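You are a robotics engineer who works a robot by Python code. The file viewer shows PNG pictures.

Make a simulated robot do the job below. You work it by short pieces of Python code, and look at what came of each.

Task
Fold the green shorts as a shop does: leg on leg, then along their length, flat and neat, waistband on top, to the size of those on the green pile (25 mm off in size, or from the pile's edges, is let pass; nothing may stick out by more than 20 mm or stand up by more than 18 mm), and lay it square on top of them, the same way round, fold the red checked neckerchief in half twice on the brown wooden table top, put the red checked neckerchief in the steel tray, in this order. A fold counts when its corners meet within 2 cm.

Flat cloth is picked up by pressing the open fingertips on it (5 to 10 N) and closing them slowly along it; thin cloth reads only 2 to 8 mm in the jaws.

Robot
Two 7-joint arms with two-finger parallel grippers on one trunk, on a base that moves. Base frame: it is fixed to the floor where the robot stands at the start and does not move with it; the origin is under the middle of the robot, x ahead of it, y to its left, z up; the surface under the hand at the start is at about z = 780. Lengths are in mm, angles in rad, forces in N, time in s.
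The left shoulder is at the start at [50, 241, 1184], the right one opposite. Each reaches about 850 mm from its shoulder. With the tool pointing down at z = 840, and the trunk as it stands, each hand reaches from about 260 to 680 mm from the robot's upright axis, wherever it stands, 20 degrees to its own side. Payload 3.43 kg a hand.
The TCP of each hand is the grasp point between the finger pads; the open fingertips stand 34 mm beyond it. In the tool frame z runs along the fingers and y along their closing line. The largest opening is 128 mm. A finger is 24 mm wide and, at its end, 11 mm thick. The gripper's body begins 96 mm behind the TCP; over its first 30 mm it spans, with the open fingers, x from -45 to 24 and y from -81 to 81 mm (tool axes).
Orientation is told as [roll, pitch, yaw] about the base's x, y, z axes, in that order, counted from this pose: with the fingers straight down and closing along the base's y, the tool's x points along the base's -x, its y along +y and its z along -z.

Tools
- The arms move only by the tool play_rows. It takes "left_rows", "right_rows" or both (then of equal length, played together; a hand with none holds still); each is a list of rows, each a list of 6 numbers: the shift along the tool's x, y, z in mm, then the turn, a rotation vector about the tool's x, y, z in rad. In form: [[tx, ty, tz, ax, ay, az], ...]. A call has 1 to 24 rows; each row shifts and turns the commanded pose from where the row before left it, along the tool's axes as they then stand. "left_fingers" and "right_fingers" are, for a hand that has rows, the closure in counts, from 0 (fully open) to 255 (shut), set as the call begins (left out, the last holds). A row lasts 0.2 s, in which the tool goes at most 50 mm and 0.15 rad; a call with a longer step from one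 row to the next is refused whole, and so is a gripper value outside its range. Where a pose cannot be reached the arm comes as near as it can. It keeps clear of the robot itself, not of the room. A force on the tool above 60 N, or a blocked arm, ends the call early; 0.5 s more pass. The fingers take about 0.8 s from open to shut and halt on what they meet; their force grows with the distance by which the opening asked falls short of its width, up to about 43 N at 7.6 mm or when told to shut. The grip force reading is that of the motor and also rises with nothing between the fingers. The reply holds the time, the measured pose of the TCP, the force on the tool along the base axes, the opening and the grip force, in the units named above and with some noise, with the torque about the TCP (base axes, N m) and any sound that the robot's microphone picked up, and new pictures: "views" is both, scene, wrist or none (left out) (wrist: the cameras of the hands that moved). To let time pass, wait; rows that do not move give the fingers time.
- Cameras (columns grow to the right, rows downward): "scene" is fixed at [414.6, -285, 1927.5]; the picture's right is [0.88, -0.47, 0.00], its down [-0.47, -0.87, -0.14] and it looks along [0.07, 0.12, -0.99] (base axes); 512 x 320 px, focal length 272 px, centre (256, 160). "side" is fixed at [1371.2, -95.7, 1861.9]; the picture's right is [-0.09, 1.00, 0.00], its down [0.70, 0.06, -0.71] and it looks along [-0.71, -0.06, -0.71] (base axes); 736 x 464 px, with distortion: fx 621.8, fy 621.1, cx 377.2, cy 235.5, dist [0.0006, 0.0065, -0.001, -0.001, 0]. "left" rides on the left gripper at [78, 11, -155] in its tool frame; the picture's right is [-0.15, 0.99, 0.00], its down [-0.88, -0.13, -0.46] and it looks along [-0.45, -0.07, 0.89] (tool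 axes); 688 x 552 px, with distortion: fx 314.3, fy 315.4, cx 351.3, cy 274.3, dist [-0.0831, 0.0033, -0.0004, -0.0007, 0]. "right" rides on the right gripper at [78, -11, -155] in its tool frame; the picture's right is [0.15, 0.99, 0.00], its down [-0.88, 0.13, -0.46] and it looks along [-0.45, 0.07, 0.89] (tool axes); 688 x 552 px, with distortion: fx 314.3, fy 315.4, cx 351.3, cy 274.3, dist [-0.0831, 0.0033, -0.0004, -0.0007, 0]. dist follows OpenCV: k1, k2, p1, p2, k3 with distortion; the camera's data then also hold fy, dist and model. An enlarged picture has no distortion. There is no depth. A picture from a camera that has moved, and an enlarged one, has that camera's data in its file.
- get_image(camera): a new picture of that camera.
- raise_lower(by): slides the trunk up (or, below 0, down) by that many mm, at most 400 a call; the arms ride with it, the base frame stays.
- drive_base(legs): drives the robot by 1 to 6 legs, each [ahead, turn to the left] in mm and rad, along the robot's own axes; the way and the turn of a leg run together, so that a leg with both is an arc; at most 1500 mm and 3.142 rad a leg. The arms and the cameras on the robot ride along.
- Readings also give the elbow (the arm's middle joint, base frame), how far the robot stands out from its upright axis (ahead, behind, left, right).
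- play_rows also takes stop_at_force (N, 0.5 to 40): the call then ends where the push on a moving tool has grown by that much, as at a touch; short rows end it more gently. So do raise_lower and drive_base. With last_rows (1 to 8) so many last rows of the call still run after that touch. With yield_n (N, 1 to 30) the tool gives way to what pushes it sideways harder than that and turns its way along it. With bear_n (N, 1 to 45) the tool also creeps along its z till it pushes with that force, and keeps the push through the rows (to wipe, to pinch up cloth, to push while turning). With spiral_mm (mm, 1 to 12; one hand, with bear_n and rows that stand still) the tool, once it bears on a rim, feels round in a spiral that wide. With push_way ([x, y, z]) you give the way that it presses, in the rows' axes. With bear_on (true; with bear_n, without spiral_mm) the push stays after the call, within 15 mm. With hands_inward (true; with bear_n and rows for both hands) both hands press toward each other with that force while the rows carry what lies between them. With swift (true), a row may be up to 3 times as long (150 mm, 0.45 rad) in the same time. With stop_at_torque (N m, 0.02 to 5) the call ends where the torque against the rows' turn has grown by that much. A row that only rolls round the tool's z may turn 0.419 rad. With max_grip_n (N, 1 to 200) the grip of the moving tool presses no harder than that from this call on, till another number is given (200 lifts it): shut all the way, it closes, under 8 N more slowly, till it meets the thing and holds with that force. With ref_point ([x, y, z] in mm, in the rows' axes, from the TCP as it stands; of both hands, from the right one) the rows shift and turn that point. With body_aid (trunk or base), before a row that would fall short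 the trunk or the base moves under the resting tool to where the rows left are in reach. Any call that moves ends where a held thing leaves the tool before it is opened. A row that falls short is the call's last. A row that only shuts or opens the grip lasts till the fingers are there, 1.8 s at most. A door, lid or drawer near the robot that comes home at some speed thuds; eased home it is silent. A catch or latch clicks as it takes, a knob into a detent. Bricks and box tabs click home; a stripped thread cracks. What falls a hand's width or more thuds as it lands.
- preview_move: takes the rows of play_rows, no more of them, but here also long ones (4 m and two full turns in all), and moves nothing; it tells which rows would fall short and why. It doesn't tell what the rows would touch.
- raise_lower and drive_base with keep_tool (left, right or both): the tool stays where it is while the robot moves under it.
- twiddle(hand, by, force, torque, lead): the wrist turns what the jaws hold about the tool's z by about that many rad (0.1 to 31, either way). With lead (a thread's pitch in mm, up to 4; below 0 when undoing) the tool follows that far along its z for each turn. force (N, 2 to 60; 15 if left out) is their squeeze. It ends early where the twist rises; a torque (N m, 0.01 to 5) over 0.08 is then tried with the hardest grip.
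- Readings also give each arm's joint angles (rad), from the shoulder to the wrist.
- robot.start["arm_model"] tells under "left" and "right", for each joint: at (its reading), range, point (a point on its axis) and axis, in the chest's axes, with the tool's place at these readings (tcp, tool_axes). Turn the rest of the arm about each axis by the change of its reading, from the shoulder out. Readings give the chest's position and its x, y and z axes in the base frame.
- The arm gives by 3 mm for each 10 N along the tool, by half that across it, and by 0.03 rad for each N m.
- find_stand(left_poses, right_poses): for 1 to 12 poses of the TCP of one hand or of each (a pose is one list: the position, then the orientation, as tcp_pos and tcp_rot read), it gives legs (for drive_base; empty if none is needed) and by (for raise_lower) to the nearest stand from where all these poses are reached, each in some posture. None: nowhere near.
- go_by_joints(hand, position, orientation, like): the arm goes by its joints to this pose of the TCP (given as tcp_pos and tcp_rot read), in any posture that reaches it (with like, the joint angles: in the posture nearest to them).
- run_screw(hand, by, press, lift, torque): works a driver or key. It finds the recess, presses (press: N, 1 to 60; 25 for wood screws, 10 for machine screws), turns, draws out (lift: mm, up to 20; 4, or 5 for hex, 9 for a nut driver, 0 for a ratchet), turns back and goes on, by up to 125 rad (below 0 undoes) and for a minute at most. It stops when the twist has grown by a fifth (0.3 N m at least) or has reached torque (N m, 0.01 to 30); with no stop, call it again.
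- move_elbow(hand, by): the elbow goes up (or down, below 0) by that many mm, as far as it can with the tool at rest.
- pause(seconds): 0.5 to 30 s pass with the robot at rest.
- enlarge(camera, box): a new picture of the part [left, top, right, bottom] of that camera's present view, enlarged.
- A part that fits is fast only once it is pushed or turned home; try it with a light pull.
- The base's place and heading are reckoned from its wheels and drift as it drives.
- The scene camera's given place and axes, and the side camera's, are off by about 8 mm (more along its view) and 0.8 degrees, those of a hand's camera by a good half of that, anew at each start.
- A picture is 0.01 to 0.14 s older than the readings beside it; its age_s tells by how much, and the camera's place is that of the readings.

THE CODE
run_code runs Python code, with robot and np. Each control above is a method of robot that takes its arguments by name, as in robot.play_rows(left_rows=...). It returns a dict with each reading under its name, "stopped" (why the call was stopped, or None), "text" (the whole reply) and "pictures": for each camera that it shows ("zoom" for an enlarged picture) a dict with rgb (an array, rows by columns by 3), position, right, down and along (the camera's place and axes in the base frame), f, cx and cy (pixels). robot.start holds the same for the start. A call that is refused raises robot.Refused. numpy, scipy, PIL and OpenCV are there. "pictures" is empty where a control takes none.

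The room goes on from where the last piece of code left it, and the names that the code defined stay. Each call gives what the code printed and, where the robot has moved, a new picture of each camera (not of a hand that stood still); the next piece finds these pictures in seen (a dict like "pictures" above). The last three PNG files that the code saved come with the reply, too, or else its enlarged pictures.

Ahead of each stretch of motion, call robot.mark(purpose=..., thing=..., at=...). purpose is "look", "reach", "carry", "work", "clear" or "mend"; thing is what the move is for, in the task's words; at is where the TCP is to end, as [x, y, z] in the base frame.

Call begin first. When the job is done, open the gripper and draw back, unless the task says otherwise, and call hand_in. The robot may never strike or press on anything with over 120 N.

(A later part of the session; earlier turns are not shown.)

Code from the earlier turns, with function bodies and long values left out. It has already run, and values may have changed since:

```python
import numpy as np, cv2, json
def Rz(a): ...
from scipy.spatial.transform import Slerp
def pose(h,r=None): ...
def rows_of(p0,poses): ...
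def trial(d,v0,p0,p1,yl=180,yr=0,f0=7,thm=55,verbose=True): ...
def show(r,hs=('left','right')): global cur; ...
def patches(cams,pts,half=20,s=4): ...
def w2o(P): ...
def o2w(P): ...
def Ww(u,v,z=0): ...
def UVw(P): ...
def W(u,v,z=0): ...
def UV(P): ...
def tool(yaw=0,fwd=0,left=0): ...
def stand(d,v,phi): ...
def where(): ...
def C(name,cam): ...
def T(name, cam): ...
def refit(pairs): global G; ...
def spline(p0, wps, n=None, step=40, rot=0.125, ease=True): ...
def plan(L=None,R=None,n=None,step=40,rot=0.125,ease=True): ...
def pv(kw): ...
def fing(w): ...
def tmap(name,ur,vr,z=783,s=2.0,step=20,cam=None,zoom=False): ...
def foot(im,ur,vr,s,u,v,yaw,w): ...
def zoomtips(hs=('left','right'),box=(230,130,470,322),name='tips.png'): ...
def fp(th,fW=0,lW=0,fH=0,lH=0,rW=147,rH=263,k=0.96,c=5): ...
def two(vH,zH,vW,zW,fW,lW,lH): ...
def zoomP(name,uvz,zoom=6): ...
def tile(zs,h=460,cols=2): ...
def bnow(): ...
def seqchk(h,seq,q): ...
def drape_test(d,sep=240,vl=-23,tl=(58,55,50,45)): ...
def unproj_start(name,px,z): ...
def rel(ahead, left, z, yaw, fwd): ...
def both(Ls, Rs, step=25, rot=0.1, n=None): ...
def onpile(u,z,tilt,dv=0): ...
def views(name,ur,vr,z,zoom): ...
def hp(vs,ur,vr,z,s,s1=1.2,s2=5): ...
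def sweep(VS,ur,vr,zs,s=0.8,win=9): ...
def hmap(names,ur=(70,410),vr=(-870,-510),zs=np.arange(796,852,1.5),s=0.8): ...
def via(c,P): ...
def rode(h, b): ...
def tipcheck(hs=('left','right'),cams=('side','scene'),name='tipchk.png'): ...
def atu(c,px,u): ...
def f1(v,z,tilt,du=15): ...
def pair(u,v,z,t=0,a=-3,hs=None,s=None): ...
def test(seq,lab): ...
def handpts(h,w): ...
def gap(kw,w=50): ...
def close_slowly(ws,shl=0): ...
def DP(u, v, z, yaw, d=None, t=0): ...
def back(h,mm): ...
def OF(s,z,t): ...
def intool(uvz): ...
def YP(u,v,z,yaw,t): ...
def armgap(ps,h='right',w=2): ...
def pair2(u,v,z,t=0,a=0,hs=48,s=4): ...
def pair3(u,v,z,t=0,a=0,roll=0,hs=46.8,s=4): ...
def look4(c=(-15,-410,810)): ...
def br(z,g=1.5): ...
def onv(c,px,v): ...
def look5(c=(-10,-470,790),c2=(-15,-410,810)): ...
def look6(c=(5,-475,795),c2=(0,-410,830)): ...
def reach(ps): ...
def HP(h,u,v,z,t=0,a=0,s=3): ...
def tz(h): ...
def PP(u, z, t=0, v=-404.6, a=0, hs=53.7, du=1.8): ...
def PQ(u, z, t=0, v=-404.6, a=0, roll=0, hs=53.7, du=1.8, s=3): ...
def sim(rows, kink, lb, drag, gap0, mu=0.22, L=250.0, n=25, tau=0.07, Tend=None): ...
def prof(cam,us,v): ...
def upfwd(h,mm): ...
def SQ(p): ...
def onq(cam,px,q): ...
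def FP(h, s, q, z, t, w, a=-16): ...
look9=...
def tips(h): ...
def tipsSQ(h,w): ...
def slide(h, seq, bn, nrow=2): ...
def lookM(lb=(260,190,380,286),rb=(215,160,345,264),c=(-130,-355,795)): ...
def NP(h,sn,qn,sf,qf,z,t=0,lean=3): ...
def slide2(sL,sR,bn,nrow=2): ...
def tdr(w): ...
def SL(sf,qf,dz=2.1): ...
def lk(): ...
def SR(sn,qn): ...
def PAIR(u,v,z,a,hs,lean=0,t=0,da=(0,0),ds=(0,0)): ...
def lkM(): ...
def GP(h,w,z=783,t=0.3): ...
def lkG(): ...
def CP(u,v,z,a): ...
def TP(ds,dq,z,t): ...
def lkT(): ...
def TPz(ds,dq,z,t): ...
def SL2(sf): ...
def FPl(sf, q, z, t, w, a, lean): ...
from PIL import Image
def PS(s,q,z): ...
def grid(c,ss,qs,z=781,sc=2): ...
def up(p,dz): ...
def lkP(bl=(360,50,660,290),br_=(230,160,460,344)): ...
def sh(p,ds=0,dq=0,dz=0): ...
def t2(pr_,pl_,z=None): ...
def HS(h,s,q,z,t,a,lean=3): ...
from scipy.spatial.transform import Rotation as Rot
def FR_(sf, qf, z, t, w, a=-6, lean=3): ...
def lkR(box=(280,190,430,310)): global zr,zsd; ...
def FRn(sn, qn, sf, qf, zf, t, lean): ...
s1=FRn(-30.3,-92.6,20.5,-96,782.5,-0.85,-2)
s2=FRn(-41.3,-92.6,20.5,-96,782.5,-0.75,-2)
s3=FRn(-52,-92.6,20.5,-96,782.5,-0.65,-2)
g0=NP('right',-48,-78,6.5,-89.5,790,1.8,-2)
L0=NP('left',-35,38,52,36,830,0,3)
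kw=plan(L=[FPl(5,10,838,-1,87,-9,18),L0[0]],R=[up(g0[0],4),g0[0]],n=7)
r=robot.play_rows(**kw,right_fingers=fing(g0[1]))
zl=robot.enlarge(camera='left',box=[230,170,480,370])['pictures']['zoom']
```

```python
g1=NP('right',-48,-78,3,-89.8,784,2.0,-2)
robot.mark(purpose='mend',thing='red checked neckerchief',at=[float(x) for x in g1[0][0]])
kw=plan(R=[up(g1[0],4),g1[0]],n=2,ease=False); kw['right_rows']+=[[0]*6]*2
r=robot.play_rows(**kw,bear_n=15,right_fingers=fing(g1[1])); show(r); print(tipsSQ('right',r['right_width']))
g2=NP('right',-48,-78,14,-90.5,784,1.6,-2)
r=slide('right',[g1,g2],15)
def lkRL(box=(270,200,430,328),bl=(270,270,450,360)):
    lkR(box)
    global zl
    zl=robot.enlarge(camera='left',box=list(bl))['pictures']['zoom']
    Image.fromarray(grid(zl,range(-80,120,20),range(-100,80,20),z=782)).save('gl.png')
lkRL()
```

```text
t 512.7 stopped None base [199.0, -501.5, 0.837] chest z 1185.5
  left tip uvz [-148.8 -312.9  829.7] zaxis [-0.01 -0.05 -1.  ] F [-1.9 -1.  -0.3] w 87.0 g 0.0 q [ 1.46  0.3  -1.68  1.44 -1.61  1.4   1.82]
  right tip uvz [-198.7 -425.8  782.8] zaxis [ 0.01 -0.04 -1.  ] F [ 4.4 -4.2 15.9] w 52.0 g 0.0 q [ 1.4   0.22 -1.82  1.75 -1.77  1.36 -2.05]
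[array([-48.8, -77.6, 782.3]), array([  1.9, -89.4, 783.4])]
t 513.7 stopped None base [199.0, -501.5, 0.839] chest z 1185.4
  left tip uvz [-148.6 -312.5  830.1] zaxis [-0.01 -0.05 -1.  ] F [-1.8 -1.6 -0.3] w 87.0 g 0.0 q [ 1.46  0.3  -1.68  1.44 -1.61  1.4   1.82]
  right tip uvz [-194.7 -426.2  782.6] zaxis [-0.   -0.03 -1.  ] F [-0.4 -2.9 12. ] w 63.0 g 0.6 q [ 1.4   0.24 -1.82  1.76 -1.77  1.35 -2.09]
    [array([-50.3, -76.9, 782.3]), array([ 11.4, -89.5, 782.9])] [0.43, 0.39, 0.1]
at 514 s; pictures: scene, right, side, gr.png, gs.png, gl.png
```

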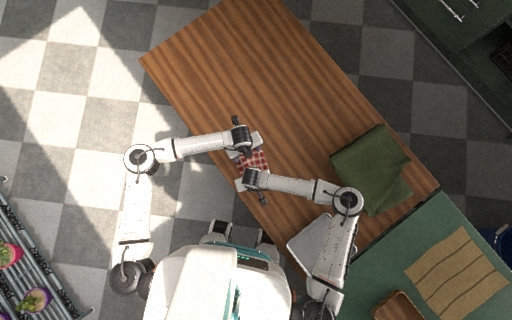

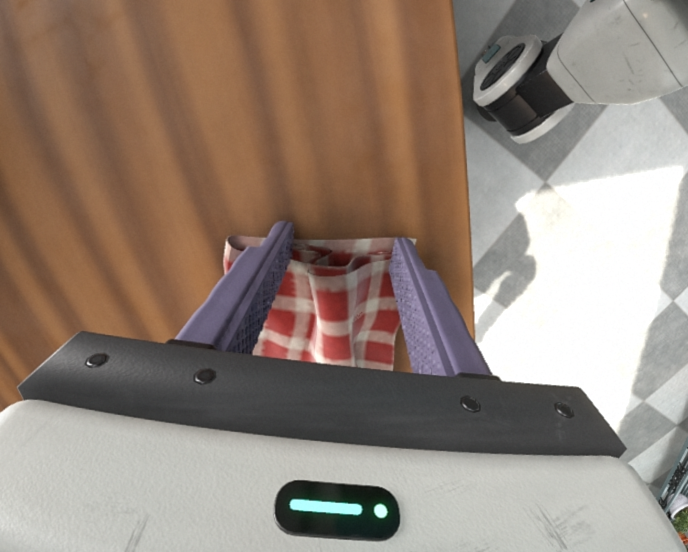

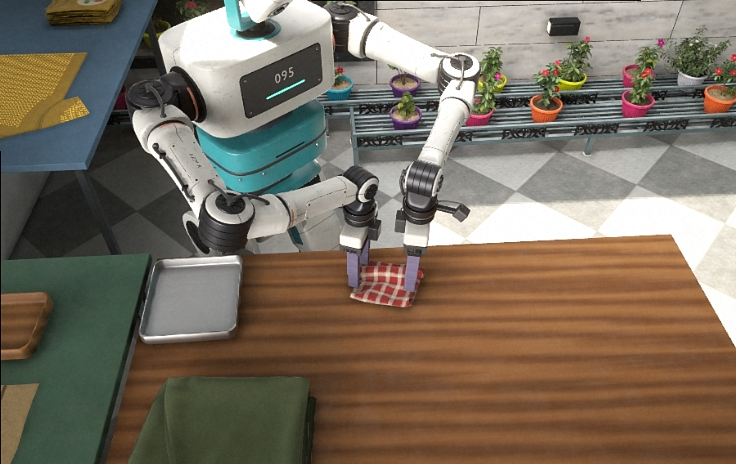

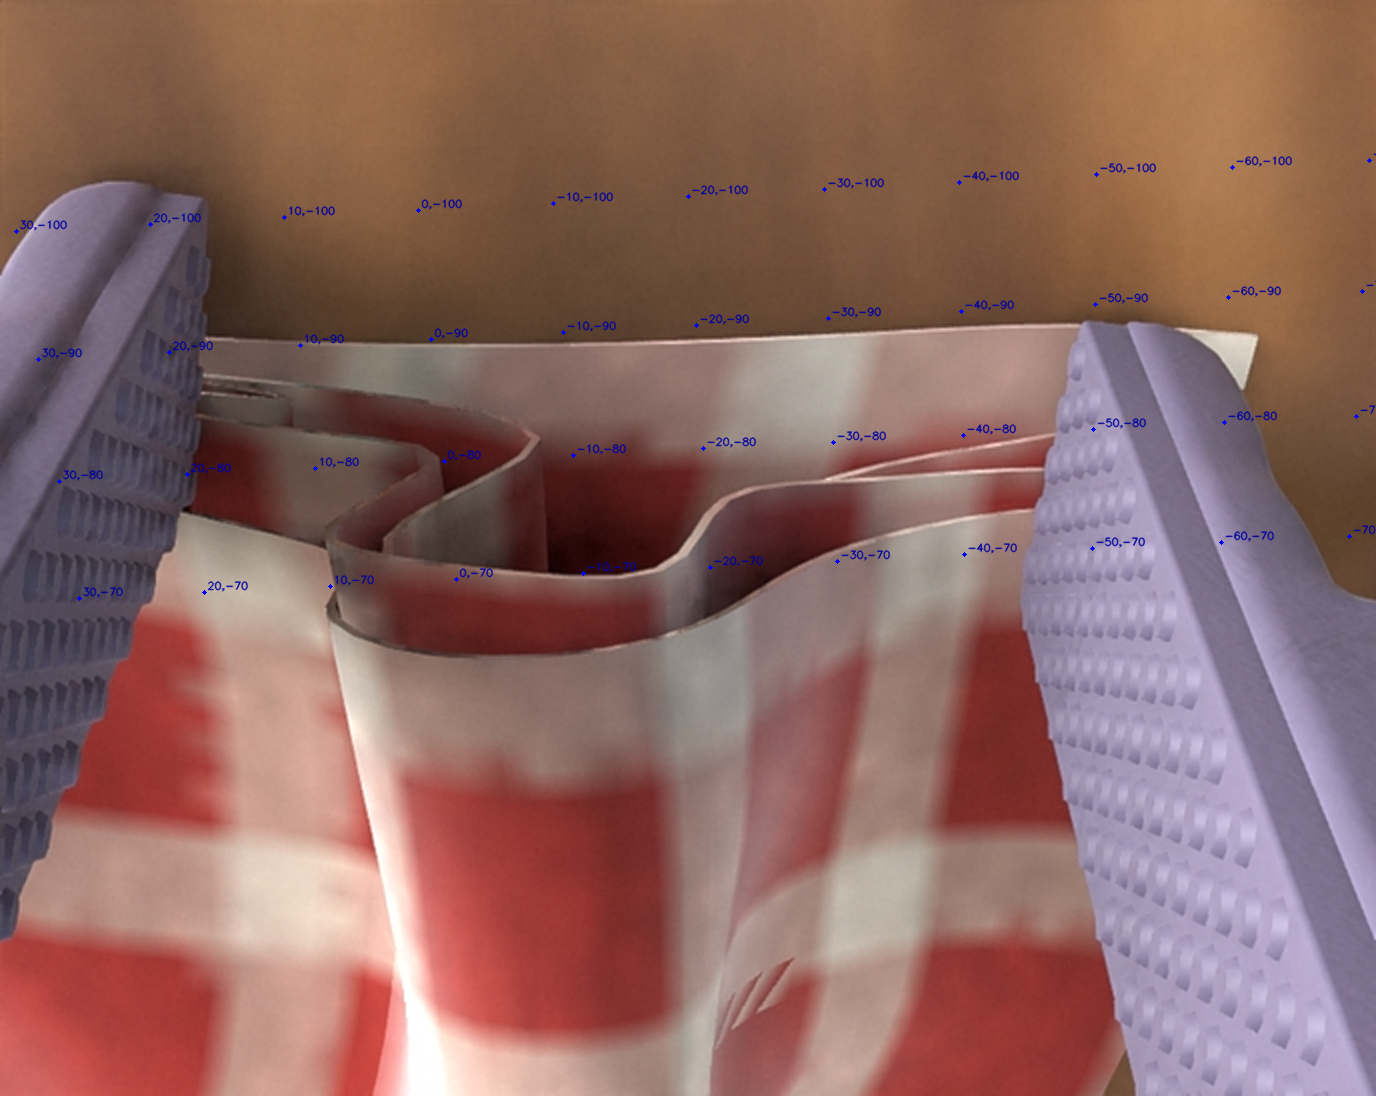

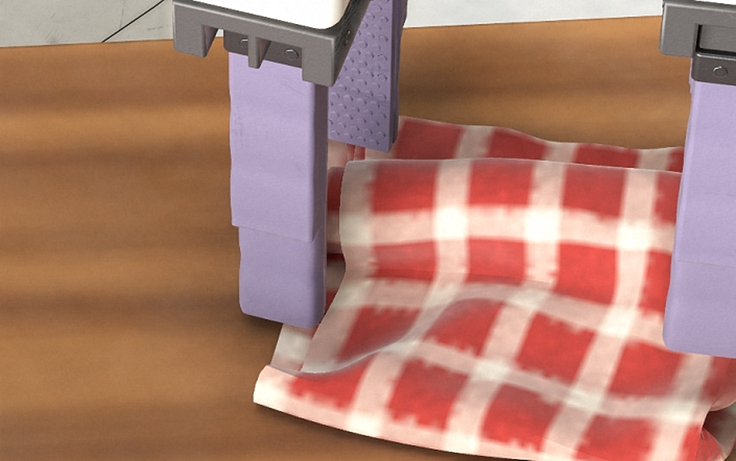

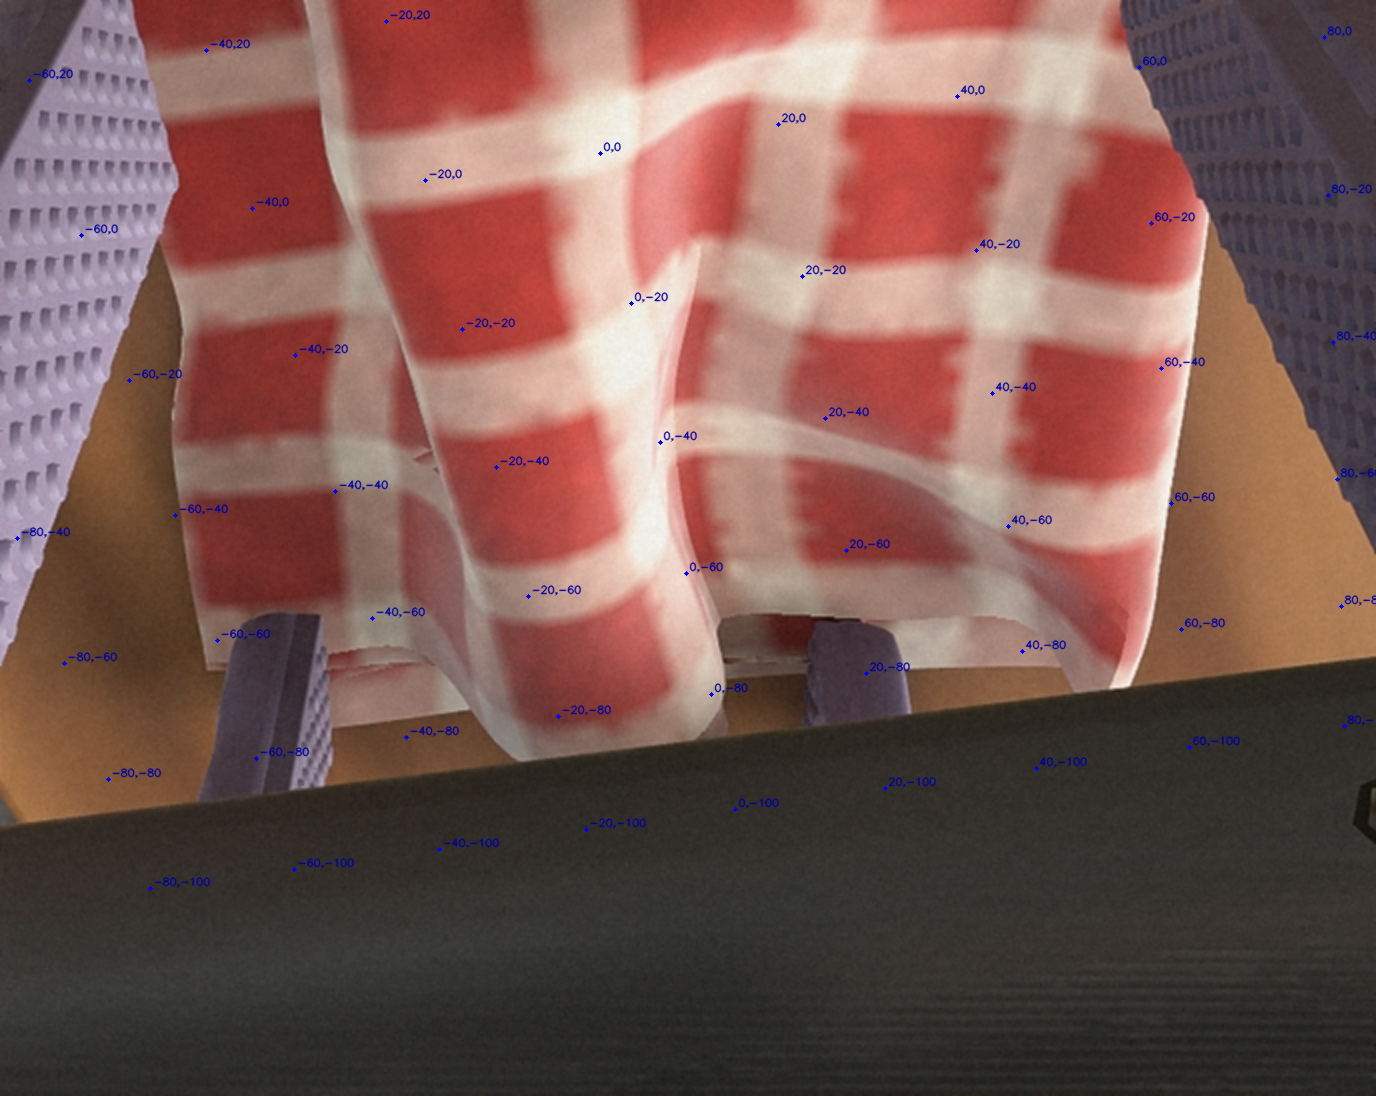

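```python
g3=NP('right',-47.5,-78,25.5,-91.2,784,1.25,-2)
g4=NP('right',-47.5,-78,36.5,-92,784,1.0,-2)
robot.mark(purpose='mend',thing='red checked neckerchief',at=[float(x) for x in g4[0][0]])
r=slide('right',[g2,g3,g4],15)
lkRL((255,195,435,339))
```

```text
t 514.7 stopped None base [199.0, -501.5, 0.839] chest z 1185.4
  left tip uvz [-148.7 -312.4  830.2] zaxis [-0.01 -0.05 -1.  ] F [-1.9 -1.5 -0.4] w 87.0 g 0.1 q [ 1.46  0.3  -1.68  1.44 -1.61  1.4   1.82]
  right tip uvz [-189.3 -427.1  782.4] zaxis [-0.01 -0.03 -1.  ] F [-0.3 -1.6 13.8] w 74.0 g 0.1 q [ 1.41  0.26 -1.82  1.75 -1.76  1.34 -2.13]
    [array([-50.3, -76.6, 782.3]), array([ 22.5, -90. , 782.5])] [0.23, 0.78, 0.1]
t 515.5 stopped None base [199.0, -501.5, 0.839] chest z 1185.3
  left tip uvz [-148.8 -312.2  830.1] zaxis [-0.01 -0.05 -1.  ] F [-2.2 -1.8  0.2] w 87.0 g 0.0 q [ 1.46  0.3  -1.68  1.44 -1.61  1.4   1.82]
  right tip uvz [-184.6 -427.6  782. ] zaxis [-0.02 -0.03 -1.  ] F [-1.7 -0.2 12.6] w 85.6 g 1.5 q [ 1.41  0.27 -1.81  1.75 -1.75  1.33 -2.16]
    [array([-51.4, -75.8, 782.3]), array([ 32.9, -90.3, 781.7])] [0.2, 0.68, 0.1]
at 515 s; pictures: scene, right, side, gr.png, gs.png, gl.png
```

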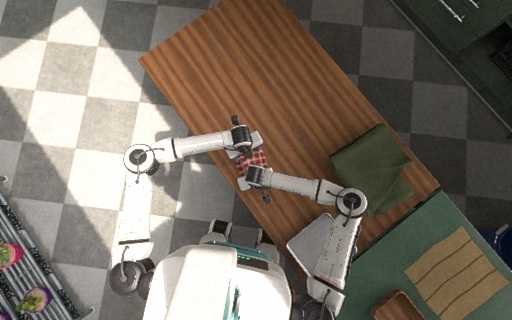

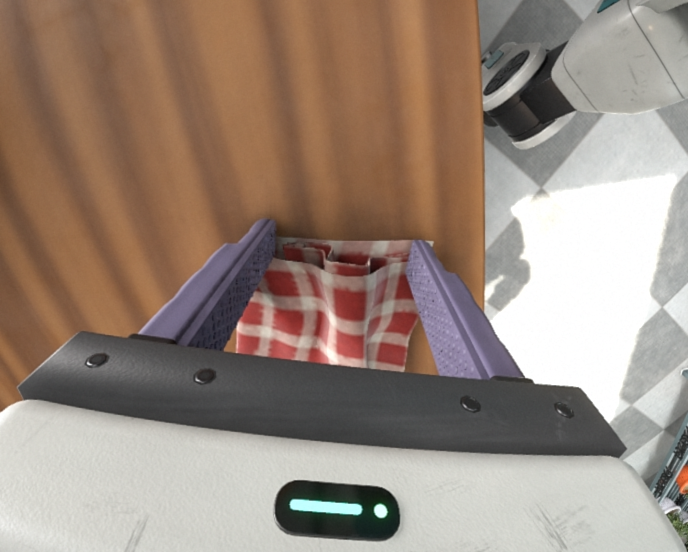

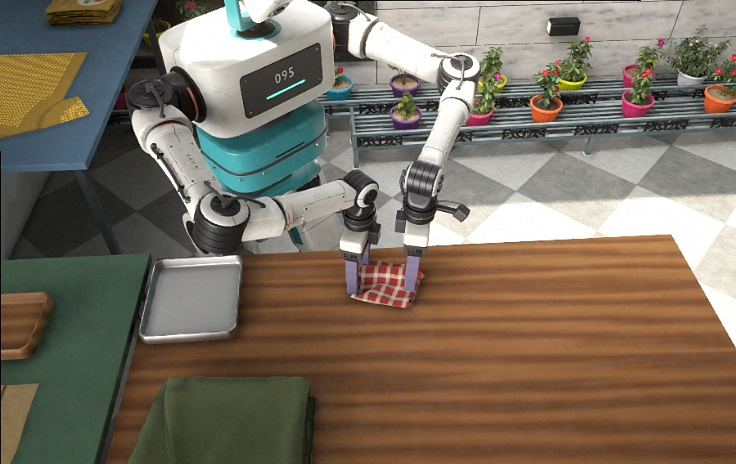

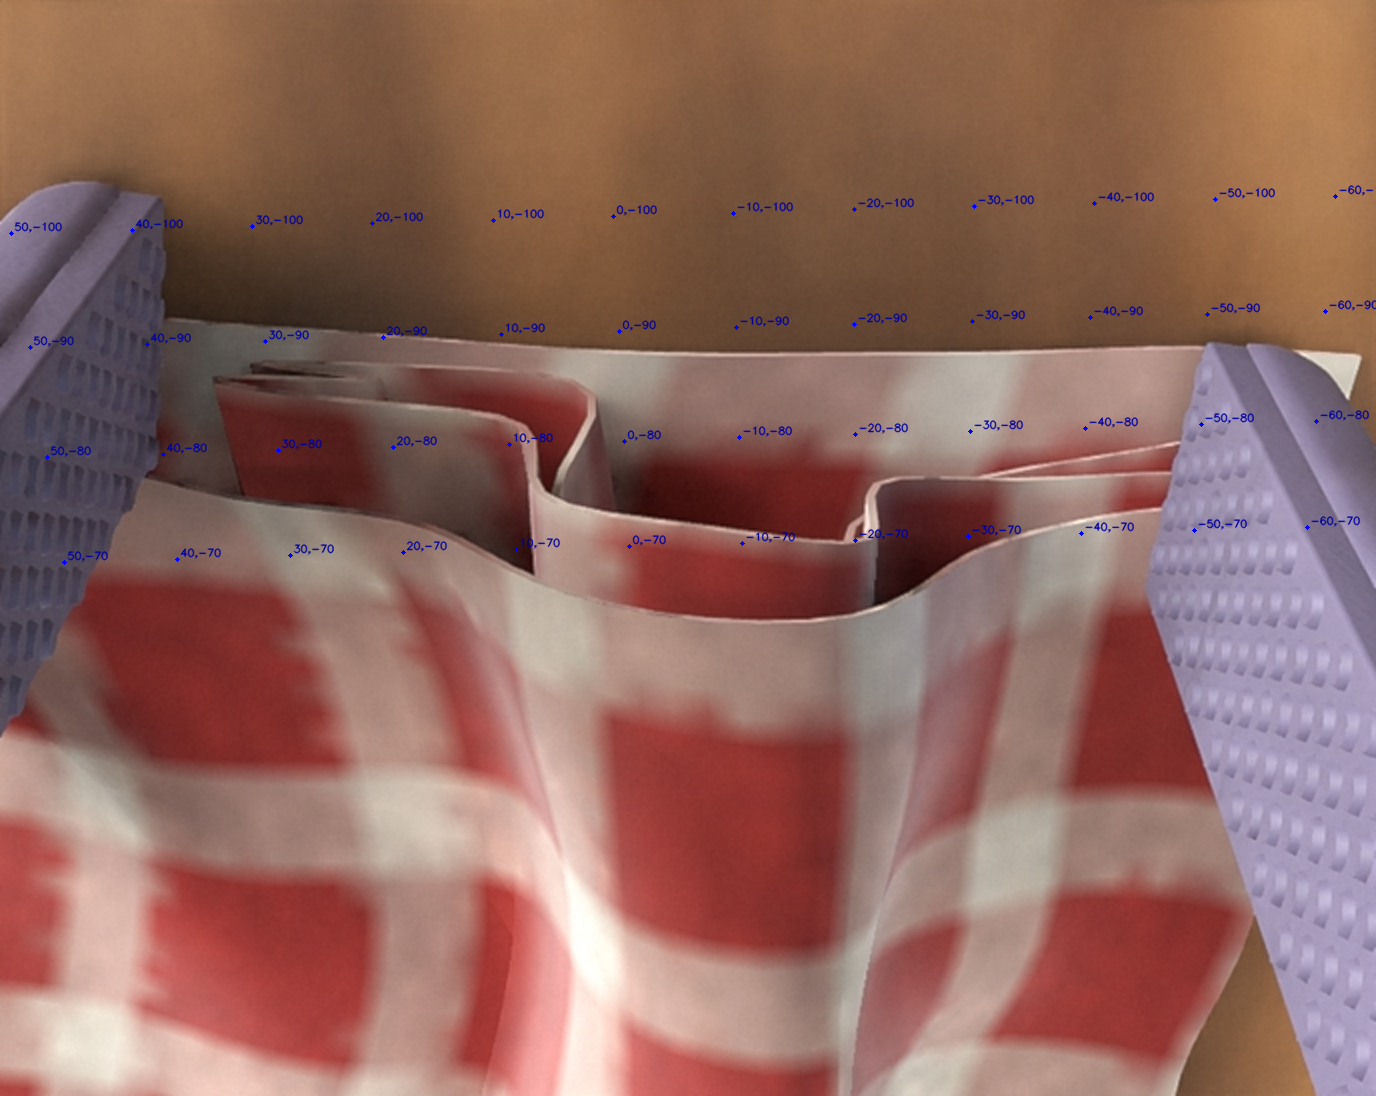

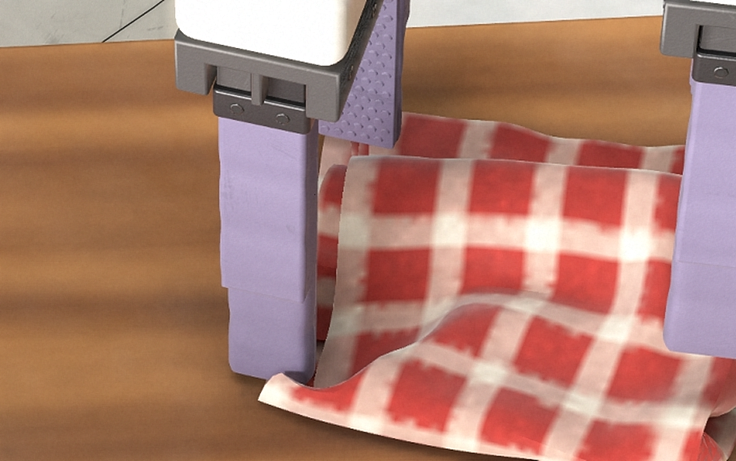

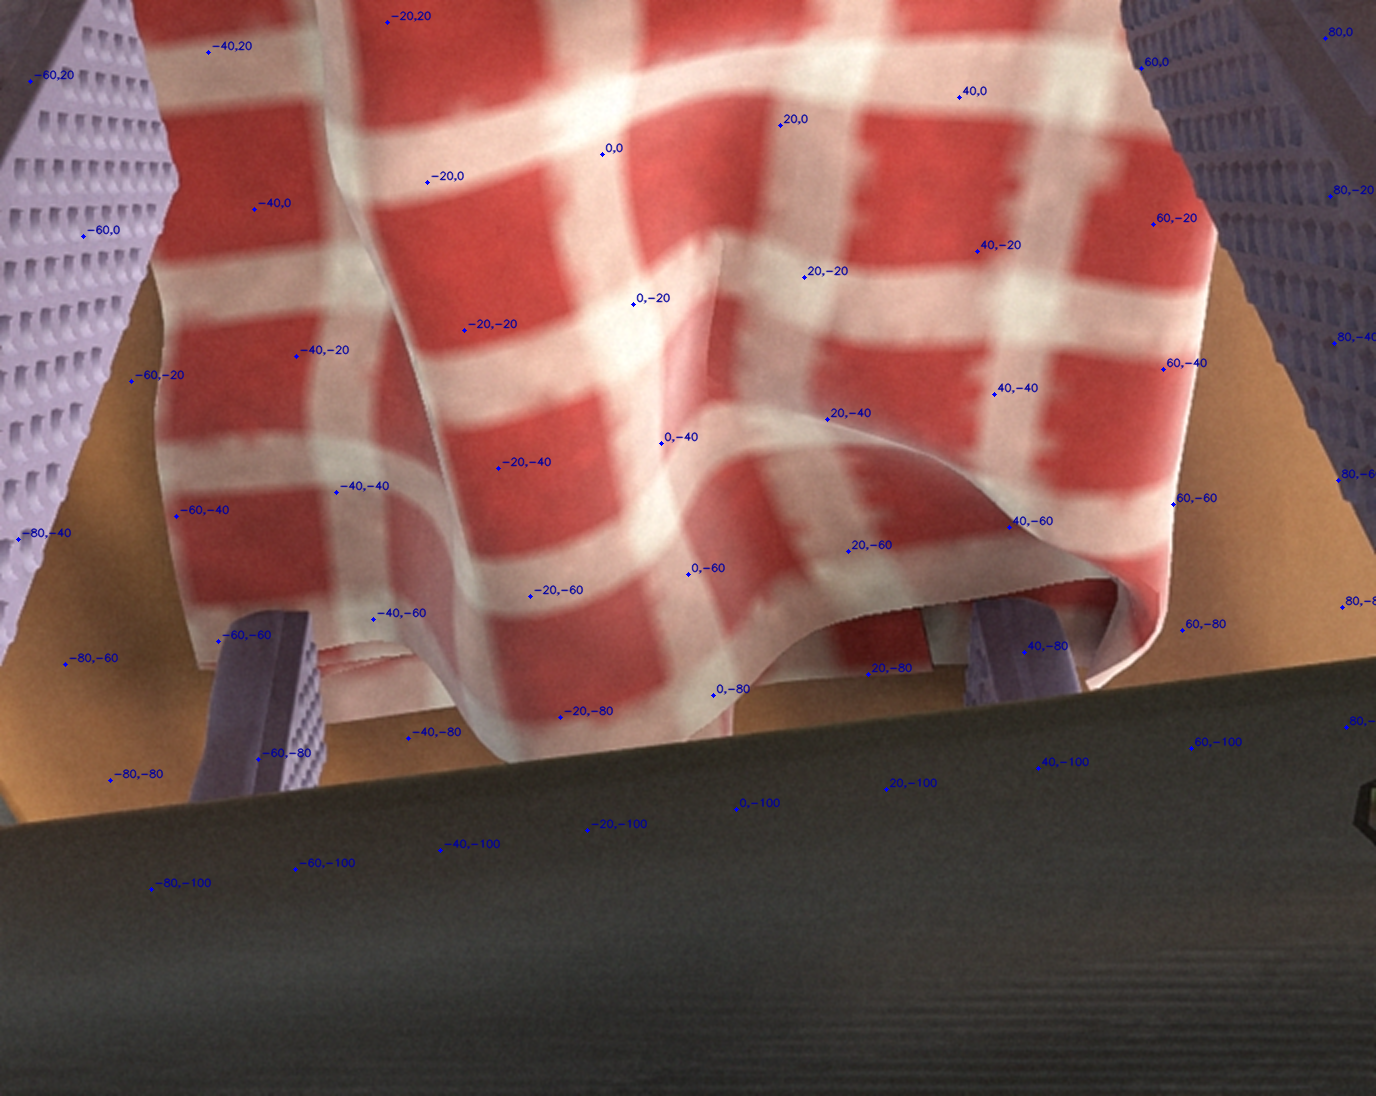

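```python
l0=NP('left',-36,42,22,37,784,0.8,3)
robot.mark(purpose='mend',thing='red checked neckerchief',at=[float(x) for x in l0[0][0]])
kw=plan(L=[up(l0[0],36),up(l0[0],16),up(l0[0],2)],n=6); kw2=dict(kw); kw2['right_rows']=[[0]*6]*6; print(gap(kw2,80)); assert pv(kw)
r=robot.play_rows(**kw,left_fingers=fing(l0[1])); show(r)
r=robot.play_rows(left_rows=[[0]*6]*2,bear_n=16); show(r); print(tipsSQ('left',r['left_width']))
l1=NP('left',-35.5,42,33,37,784,0.7,3)
r=slide('left',[l0,l1],16)
zs=look9((225,170,475,370),(230,170,480,370),c=(-140,-360,795),zm=5)
```

```text
[29. 30. 30. 31. 31. 31.]
preview 6 rows 11.3 0.029 every row is in reach
t 517.0 stopped None base [199.0, -501.5, 0.837] chest z 1185.4
  left tip uvz [-162.8 -307.8  785.7] zaxis [-0.   -0.06 -1.  ] F [-1.2 -0.3  1.6] w 58.0 g 0.0 q [ 1.38  0.34 -1.72  1.46 -1.67  1.32  1.76]
  right tip uvz [-184.6 -427.4  781.9] zaxis [-0.02 -0.03 -1.  ] F [-2.  -1.2 13.6] w 85.4 g 1.3 q [ 1.4   0.27 -1.81  1.75 -1.76  1.33 -2.16]
t 517.7 stopped None base [199.0, -501.5, 0.839] chest z 1185.6
  left tip uvz [-162.4 -307.6  782.9] zaxis [-0.   -0.05 -1.  ] F [-2.   0.3 13.2] w 58.0 g 0.6 q [ 1.38  0.33 -1.72  1.45 -1.68  1.31  1.76]
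  right tip uvz [-184.6 -427.6  782. ] zaxis [-0.01 -0.02 -1.  ] F [-1.4 -0.4 13. ] w 85.4 g 1.2 q [ 1.4   0.27 -1.81  1.75 -1.76  1.33 -2.16]
[array([-35. ,  41.3, 782.7]), array([ 22.8,  36.6, 783.2])]
t 518.9 stopped None base [199.0, -501.5, 0.837] chest z 1185.4
  left tip uvz [-157.2 -308.7  782.7] zaxis [-0.01 -0.05 -1.  ] F [ 2.2 -0.7 10.8] w 67.6 g 2.9 q [ 1.38  0.31 -1.72  1.42 -1.68  1.32  1.76]
  right tip uvz [-184.7 -427.6  782. ] zaxis [-0.01 -0.02 -1.  ] F [-1.2 -0.5 14.2] w 85.4 g 0.3 q [ 1.4   0.27 -1.81  1.75 -1.76  1.33 -2.16]
    [array([-34.5,  41.1, 782.6]), array([ 32.9,  36.2, 782.9])] [0.16, 0.29, -0.12]
at 519 s; pictures: scene, left, side, now.png
```

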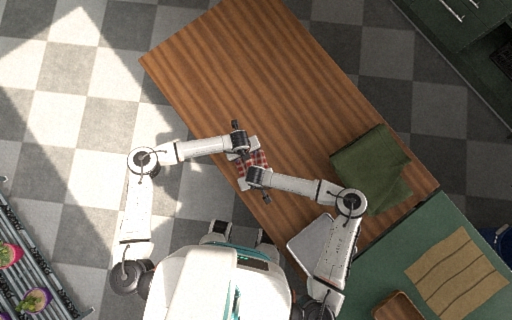

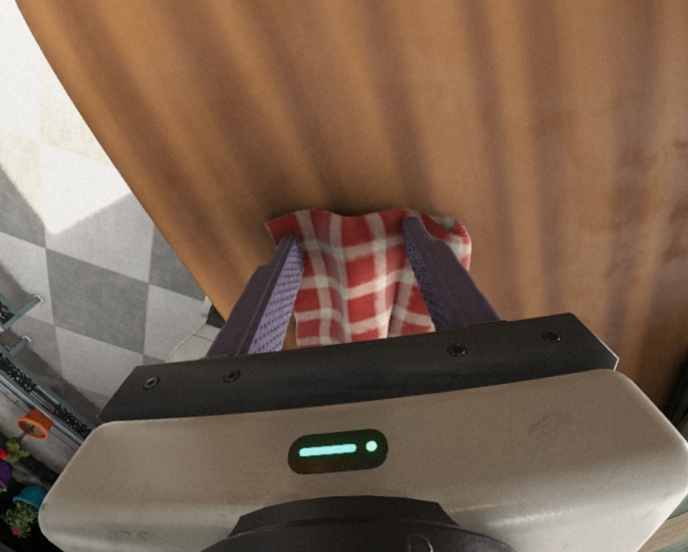

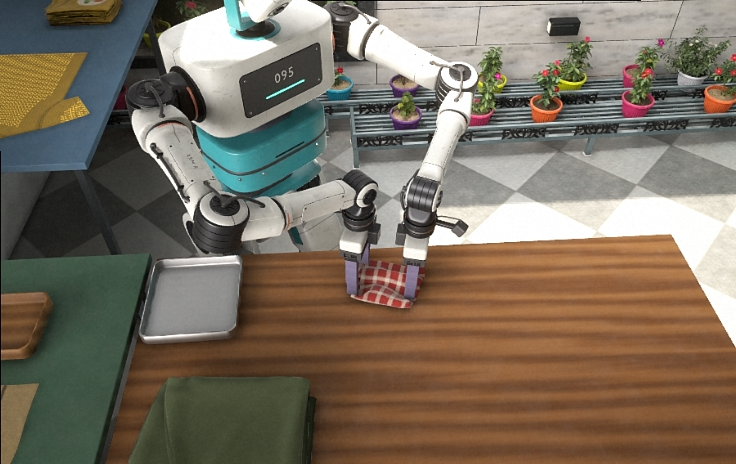

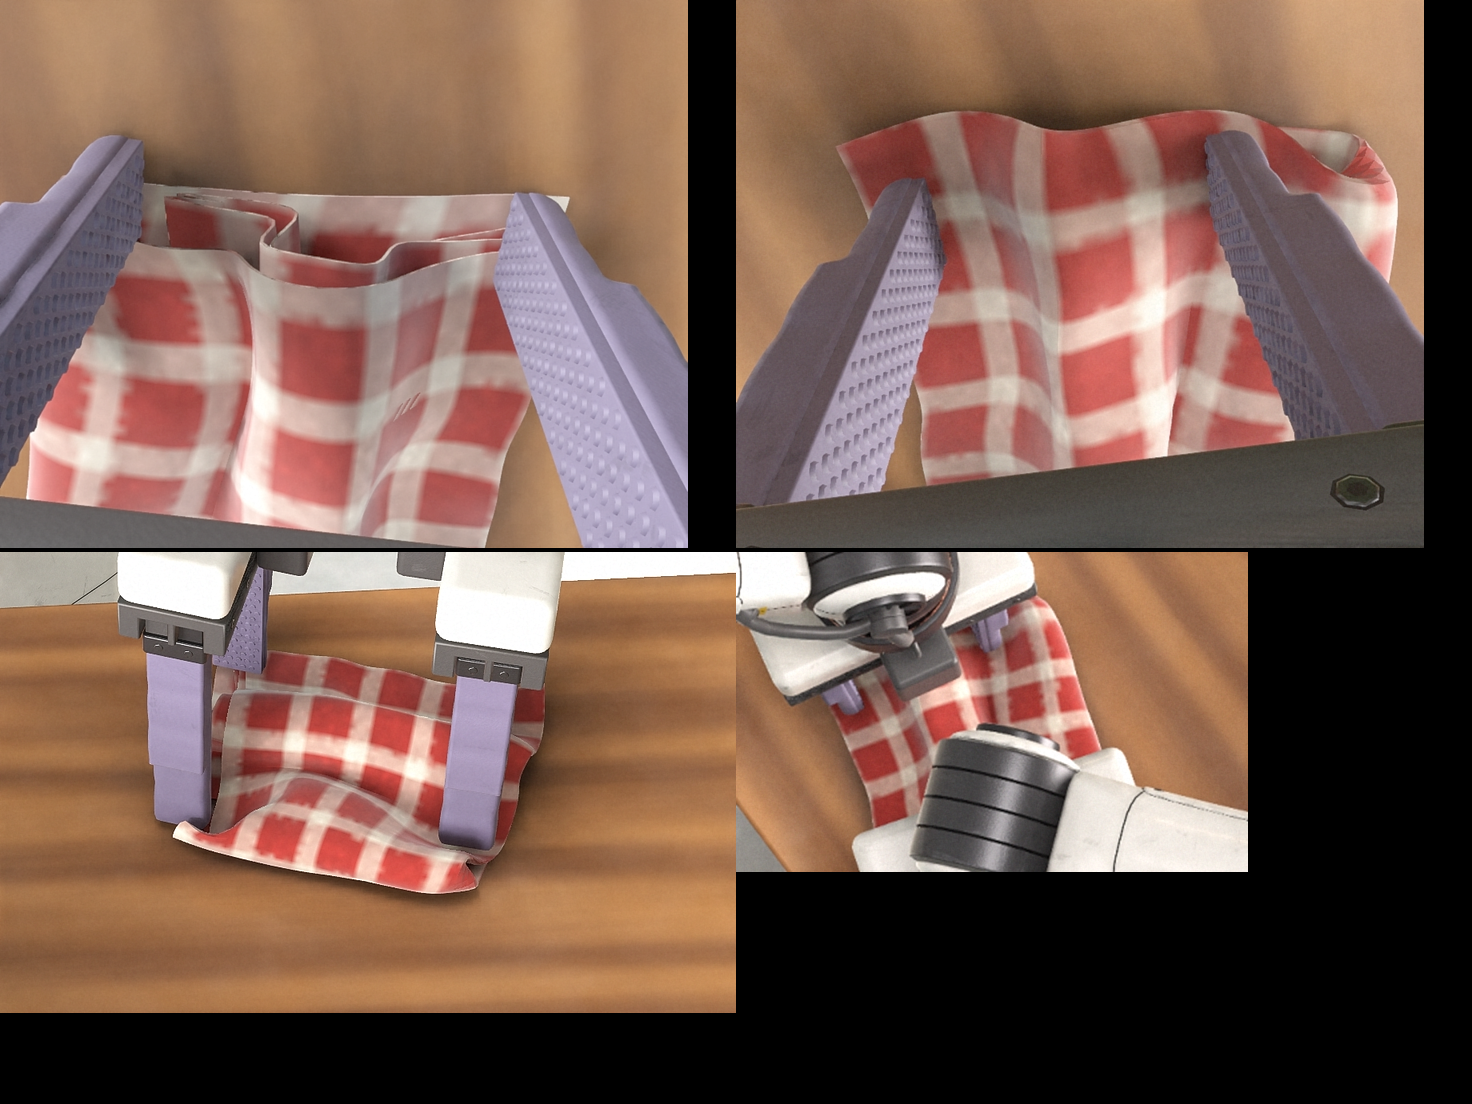

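```python
l2=NP('left',-35.5,42,45,36.5,784,0.6,3)
robot.mark(purpose='mend',thing='red checked neckerchief',at=[float(x) for x in l2[0][0]])
r=slide('left',[l1,l2],16)
zs=look9((225,170,475,370),(230,170,480,370),c=(-140,-360,795),zm=5)
```

```text
t 520.5 stopped None base [199.0, -501.5, 0.837] chest z 1185.4
  left tip uvz [-152.  -309.2  782.3] zaxis [-0.02 -0.05 -1.  ] F [-2.9 -1.5 16.4] w 80.4 g 0.5 q [ 1.38  0.29 -1.72  1.38 -1.67  1.33  1.76]
  right tip uvz [-184.7 -427.7  782. ] zaxis [-0.01 -0.02 -1.  ] F [-1.3 -0.2 13. ] w 85.4 g 0.9 q [ 1.4   0.27 -1.81  1.75 -1.76  1.33 -2.16]
    [array([-35.6,  41.5, 782.5]), array([ 44.6,  36.4, 782.2])] [0.37, 0.36, -0.07]
at 520 s; pictures: scene, left, side, now.png
```

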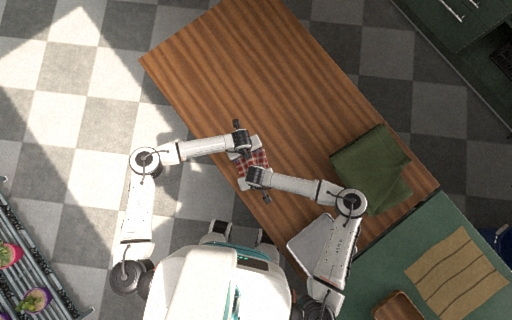

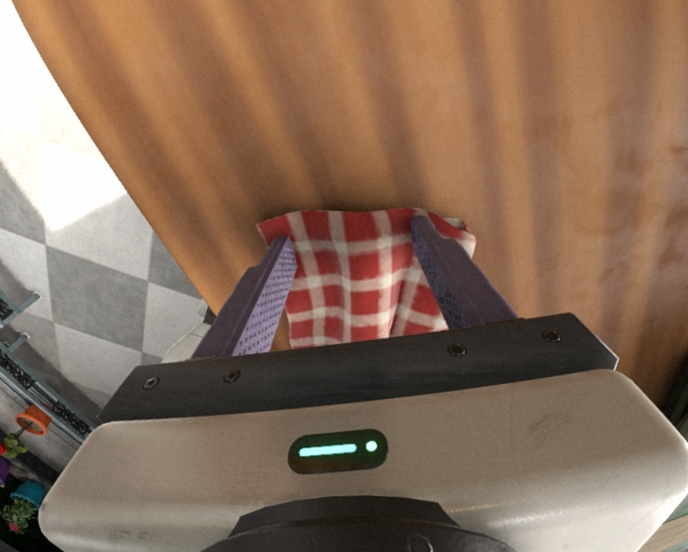

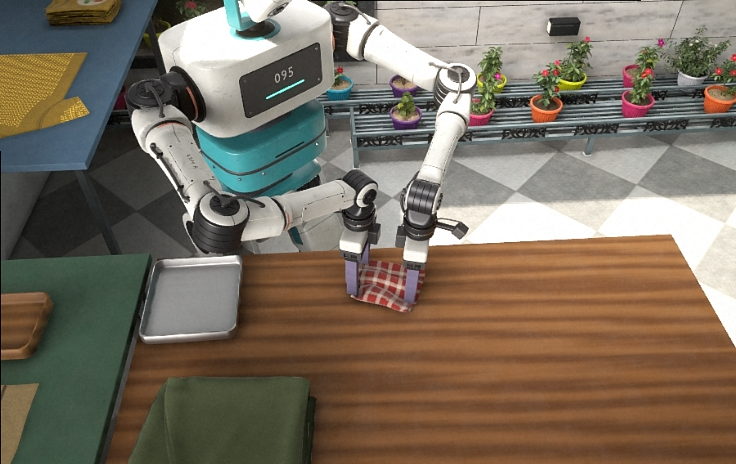

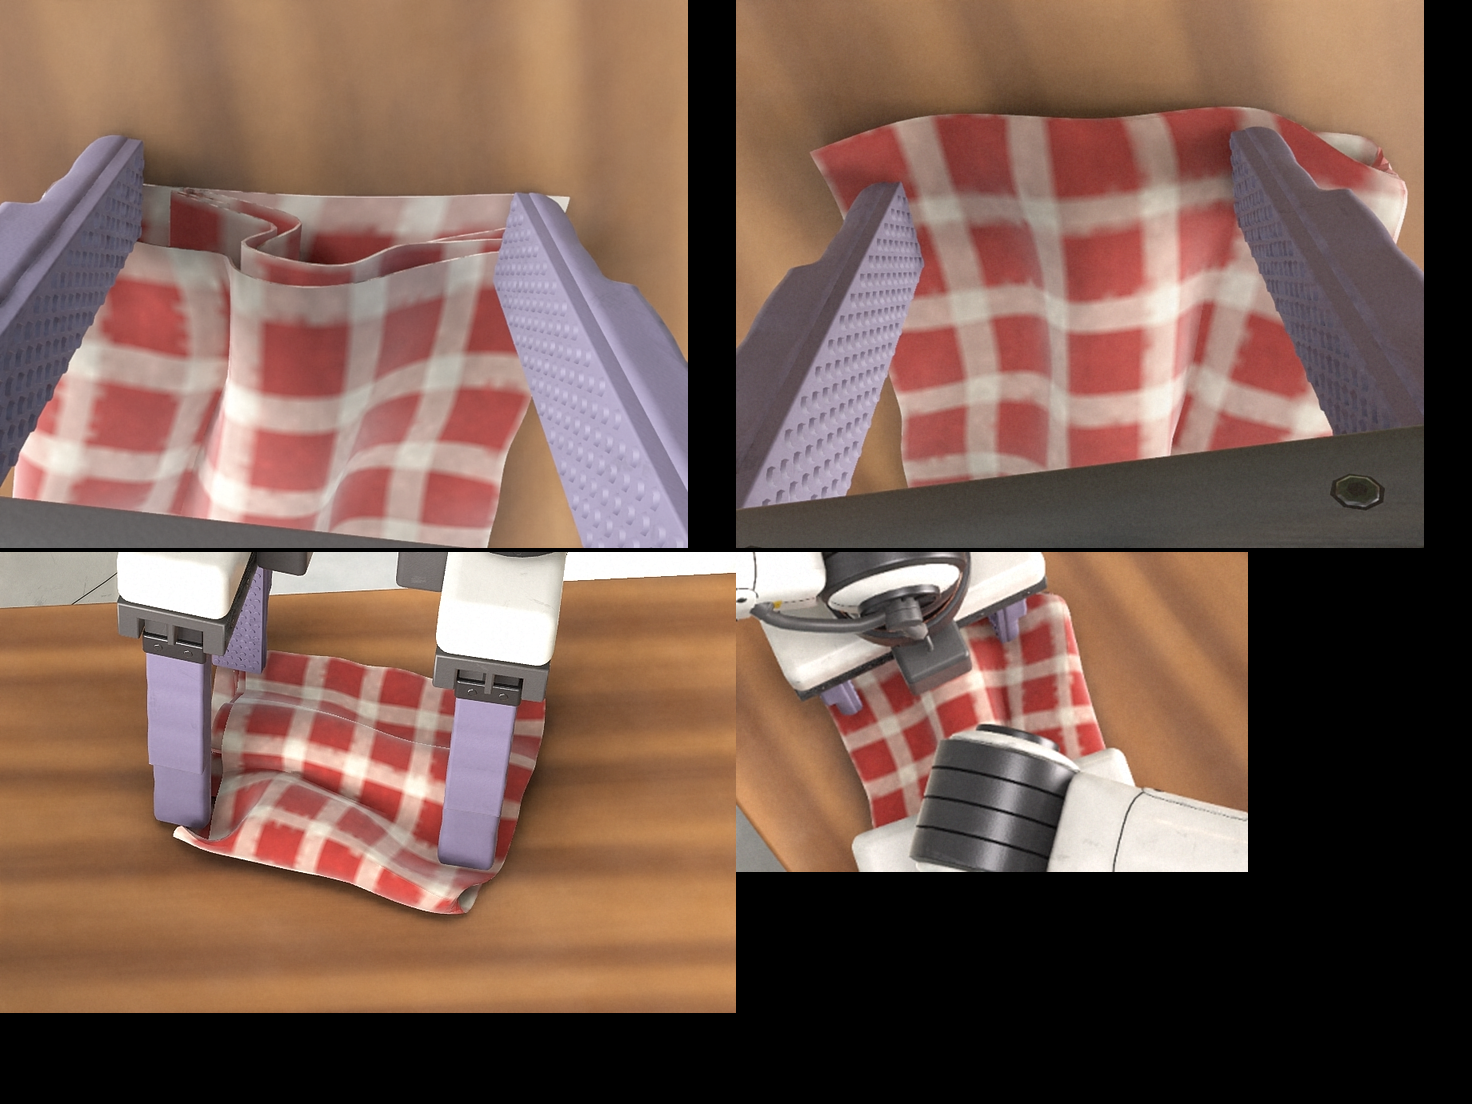

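```python
h0=NP('right',-51.4,-75.8,32.9,-90.3,782.3,1.0,-2)     # as commanded
h1=NP('right',-51.4,-75.8,32.9,-90.3,782.3,6.5,-2)
h2=NP('right',-50.5,-75.8,15.5,-87.3,782.3,7.0,-2)
h3=NP('right',-50.5,-75.8,15.5,-87.3,782.3,0.6,-2)
robot.mark(purpose='mend',thing='red checked neckerchief',at=[float(x) for x in h3[0][0]])
def tilt(h,a,b,bn,nrow=2):
    Rm=Slerp([0,1],Rot.from_matrix(np.array([a[0][1],b[0][1]])))
    ps=[(a[0][0]+(b[0][0]-a[0][0])*k/nrow,Rm(k/nrow).as_matrix()) for k in range(1,nrow+1)]
    r=robot.play_rows(**{h+'_rows':rows_of(a[0],ps)},bear_n=bn); print(round(r['time'],1),r['stopped'],np.round(r[h+'_ft_force'],1)); show(r,(h,)); print('   ',tipsSQ(h,r[h+'_width'])); return r
r=tilt('right',h0,h1,10)
r=slide('right',[h1,h2],10)
r=tilt('right',h2,h3,20)
lkR((255,195,435,339))
```

```text
521.2 None [-0.5 -0.9 12.6]
t 521.2 stopped None base [199.0, -501.5, 0.837] chest z 1185.5
  right tip uvz [-184.6 -428.   786.5] zaxis [ 0.07 -0.06 -1.  ] F [-0.5 -0.9 12.6] w 85.0 g 0.0 q [ 1.43  0.21 -1.84  1.75 -1.78  1.4  -2.09]
    [array([-50.9, -76.4, 782.9]), array([ 32.6, -90.5, 790.2])]
t 522.5 stopped None base [199.0, -501.5, 0.837] chest z 1185.4
  left tip uvz [-151.8 -309.2  782.2] zaxis [-0.01 -0.05 -1.  ] F [-3.4 -1.  16.3] w 80.4 g 0.5 q [ 1.38  0.29 -1.72  1.38 -1.67  1.33  1.76]
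  right tip uvz [-190.6 -426.2  786.7] zaxis [ 0.09 -0.06 -0.99] F [ 3.9 -2.7 13.5] w 67.0 g 0.0 q [ 1.43  0.17 -1.84  1.74 -1.79  1.41 -2.06]
    [array([-48.1, -77.1, 783.1]), array([ 17.5, -88.2, 790.3])] [0.61, 0.72, 0.06]
523.4 None [ 1.5 -3.1 15. ]
t 523.4 stopped None base [199.0, -501.5, 0.839] chest z 1185.4
  right tip uvz [-190.  -426.4  782.3] zaxis [-0.01 -0.03 -1.  ] F [ 1.5 -3.1 15. ] w 67.2 g 0.1 q [ 1.4   0.26 -1.81  1.74 -1.76  1.34 -2.15]
    [array([-47.8, -77.1, 782.3]), array([ 18.4, -88.4, 782.3])]
at 523 s; pictures: scene, right, side, gr.png, gs.png
```

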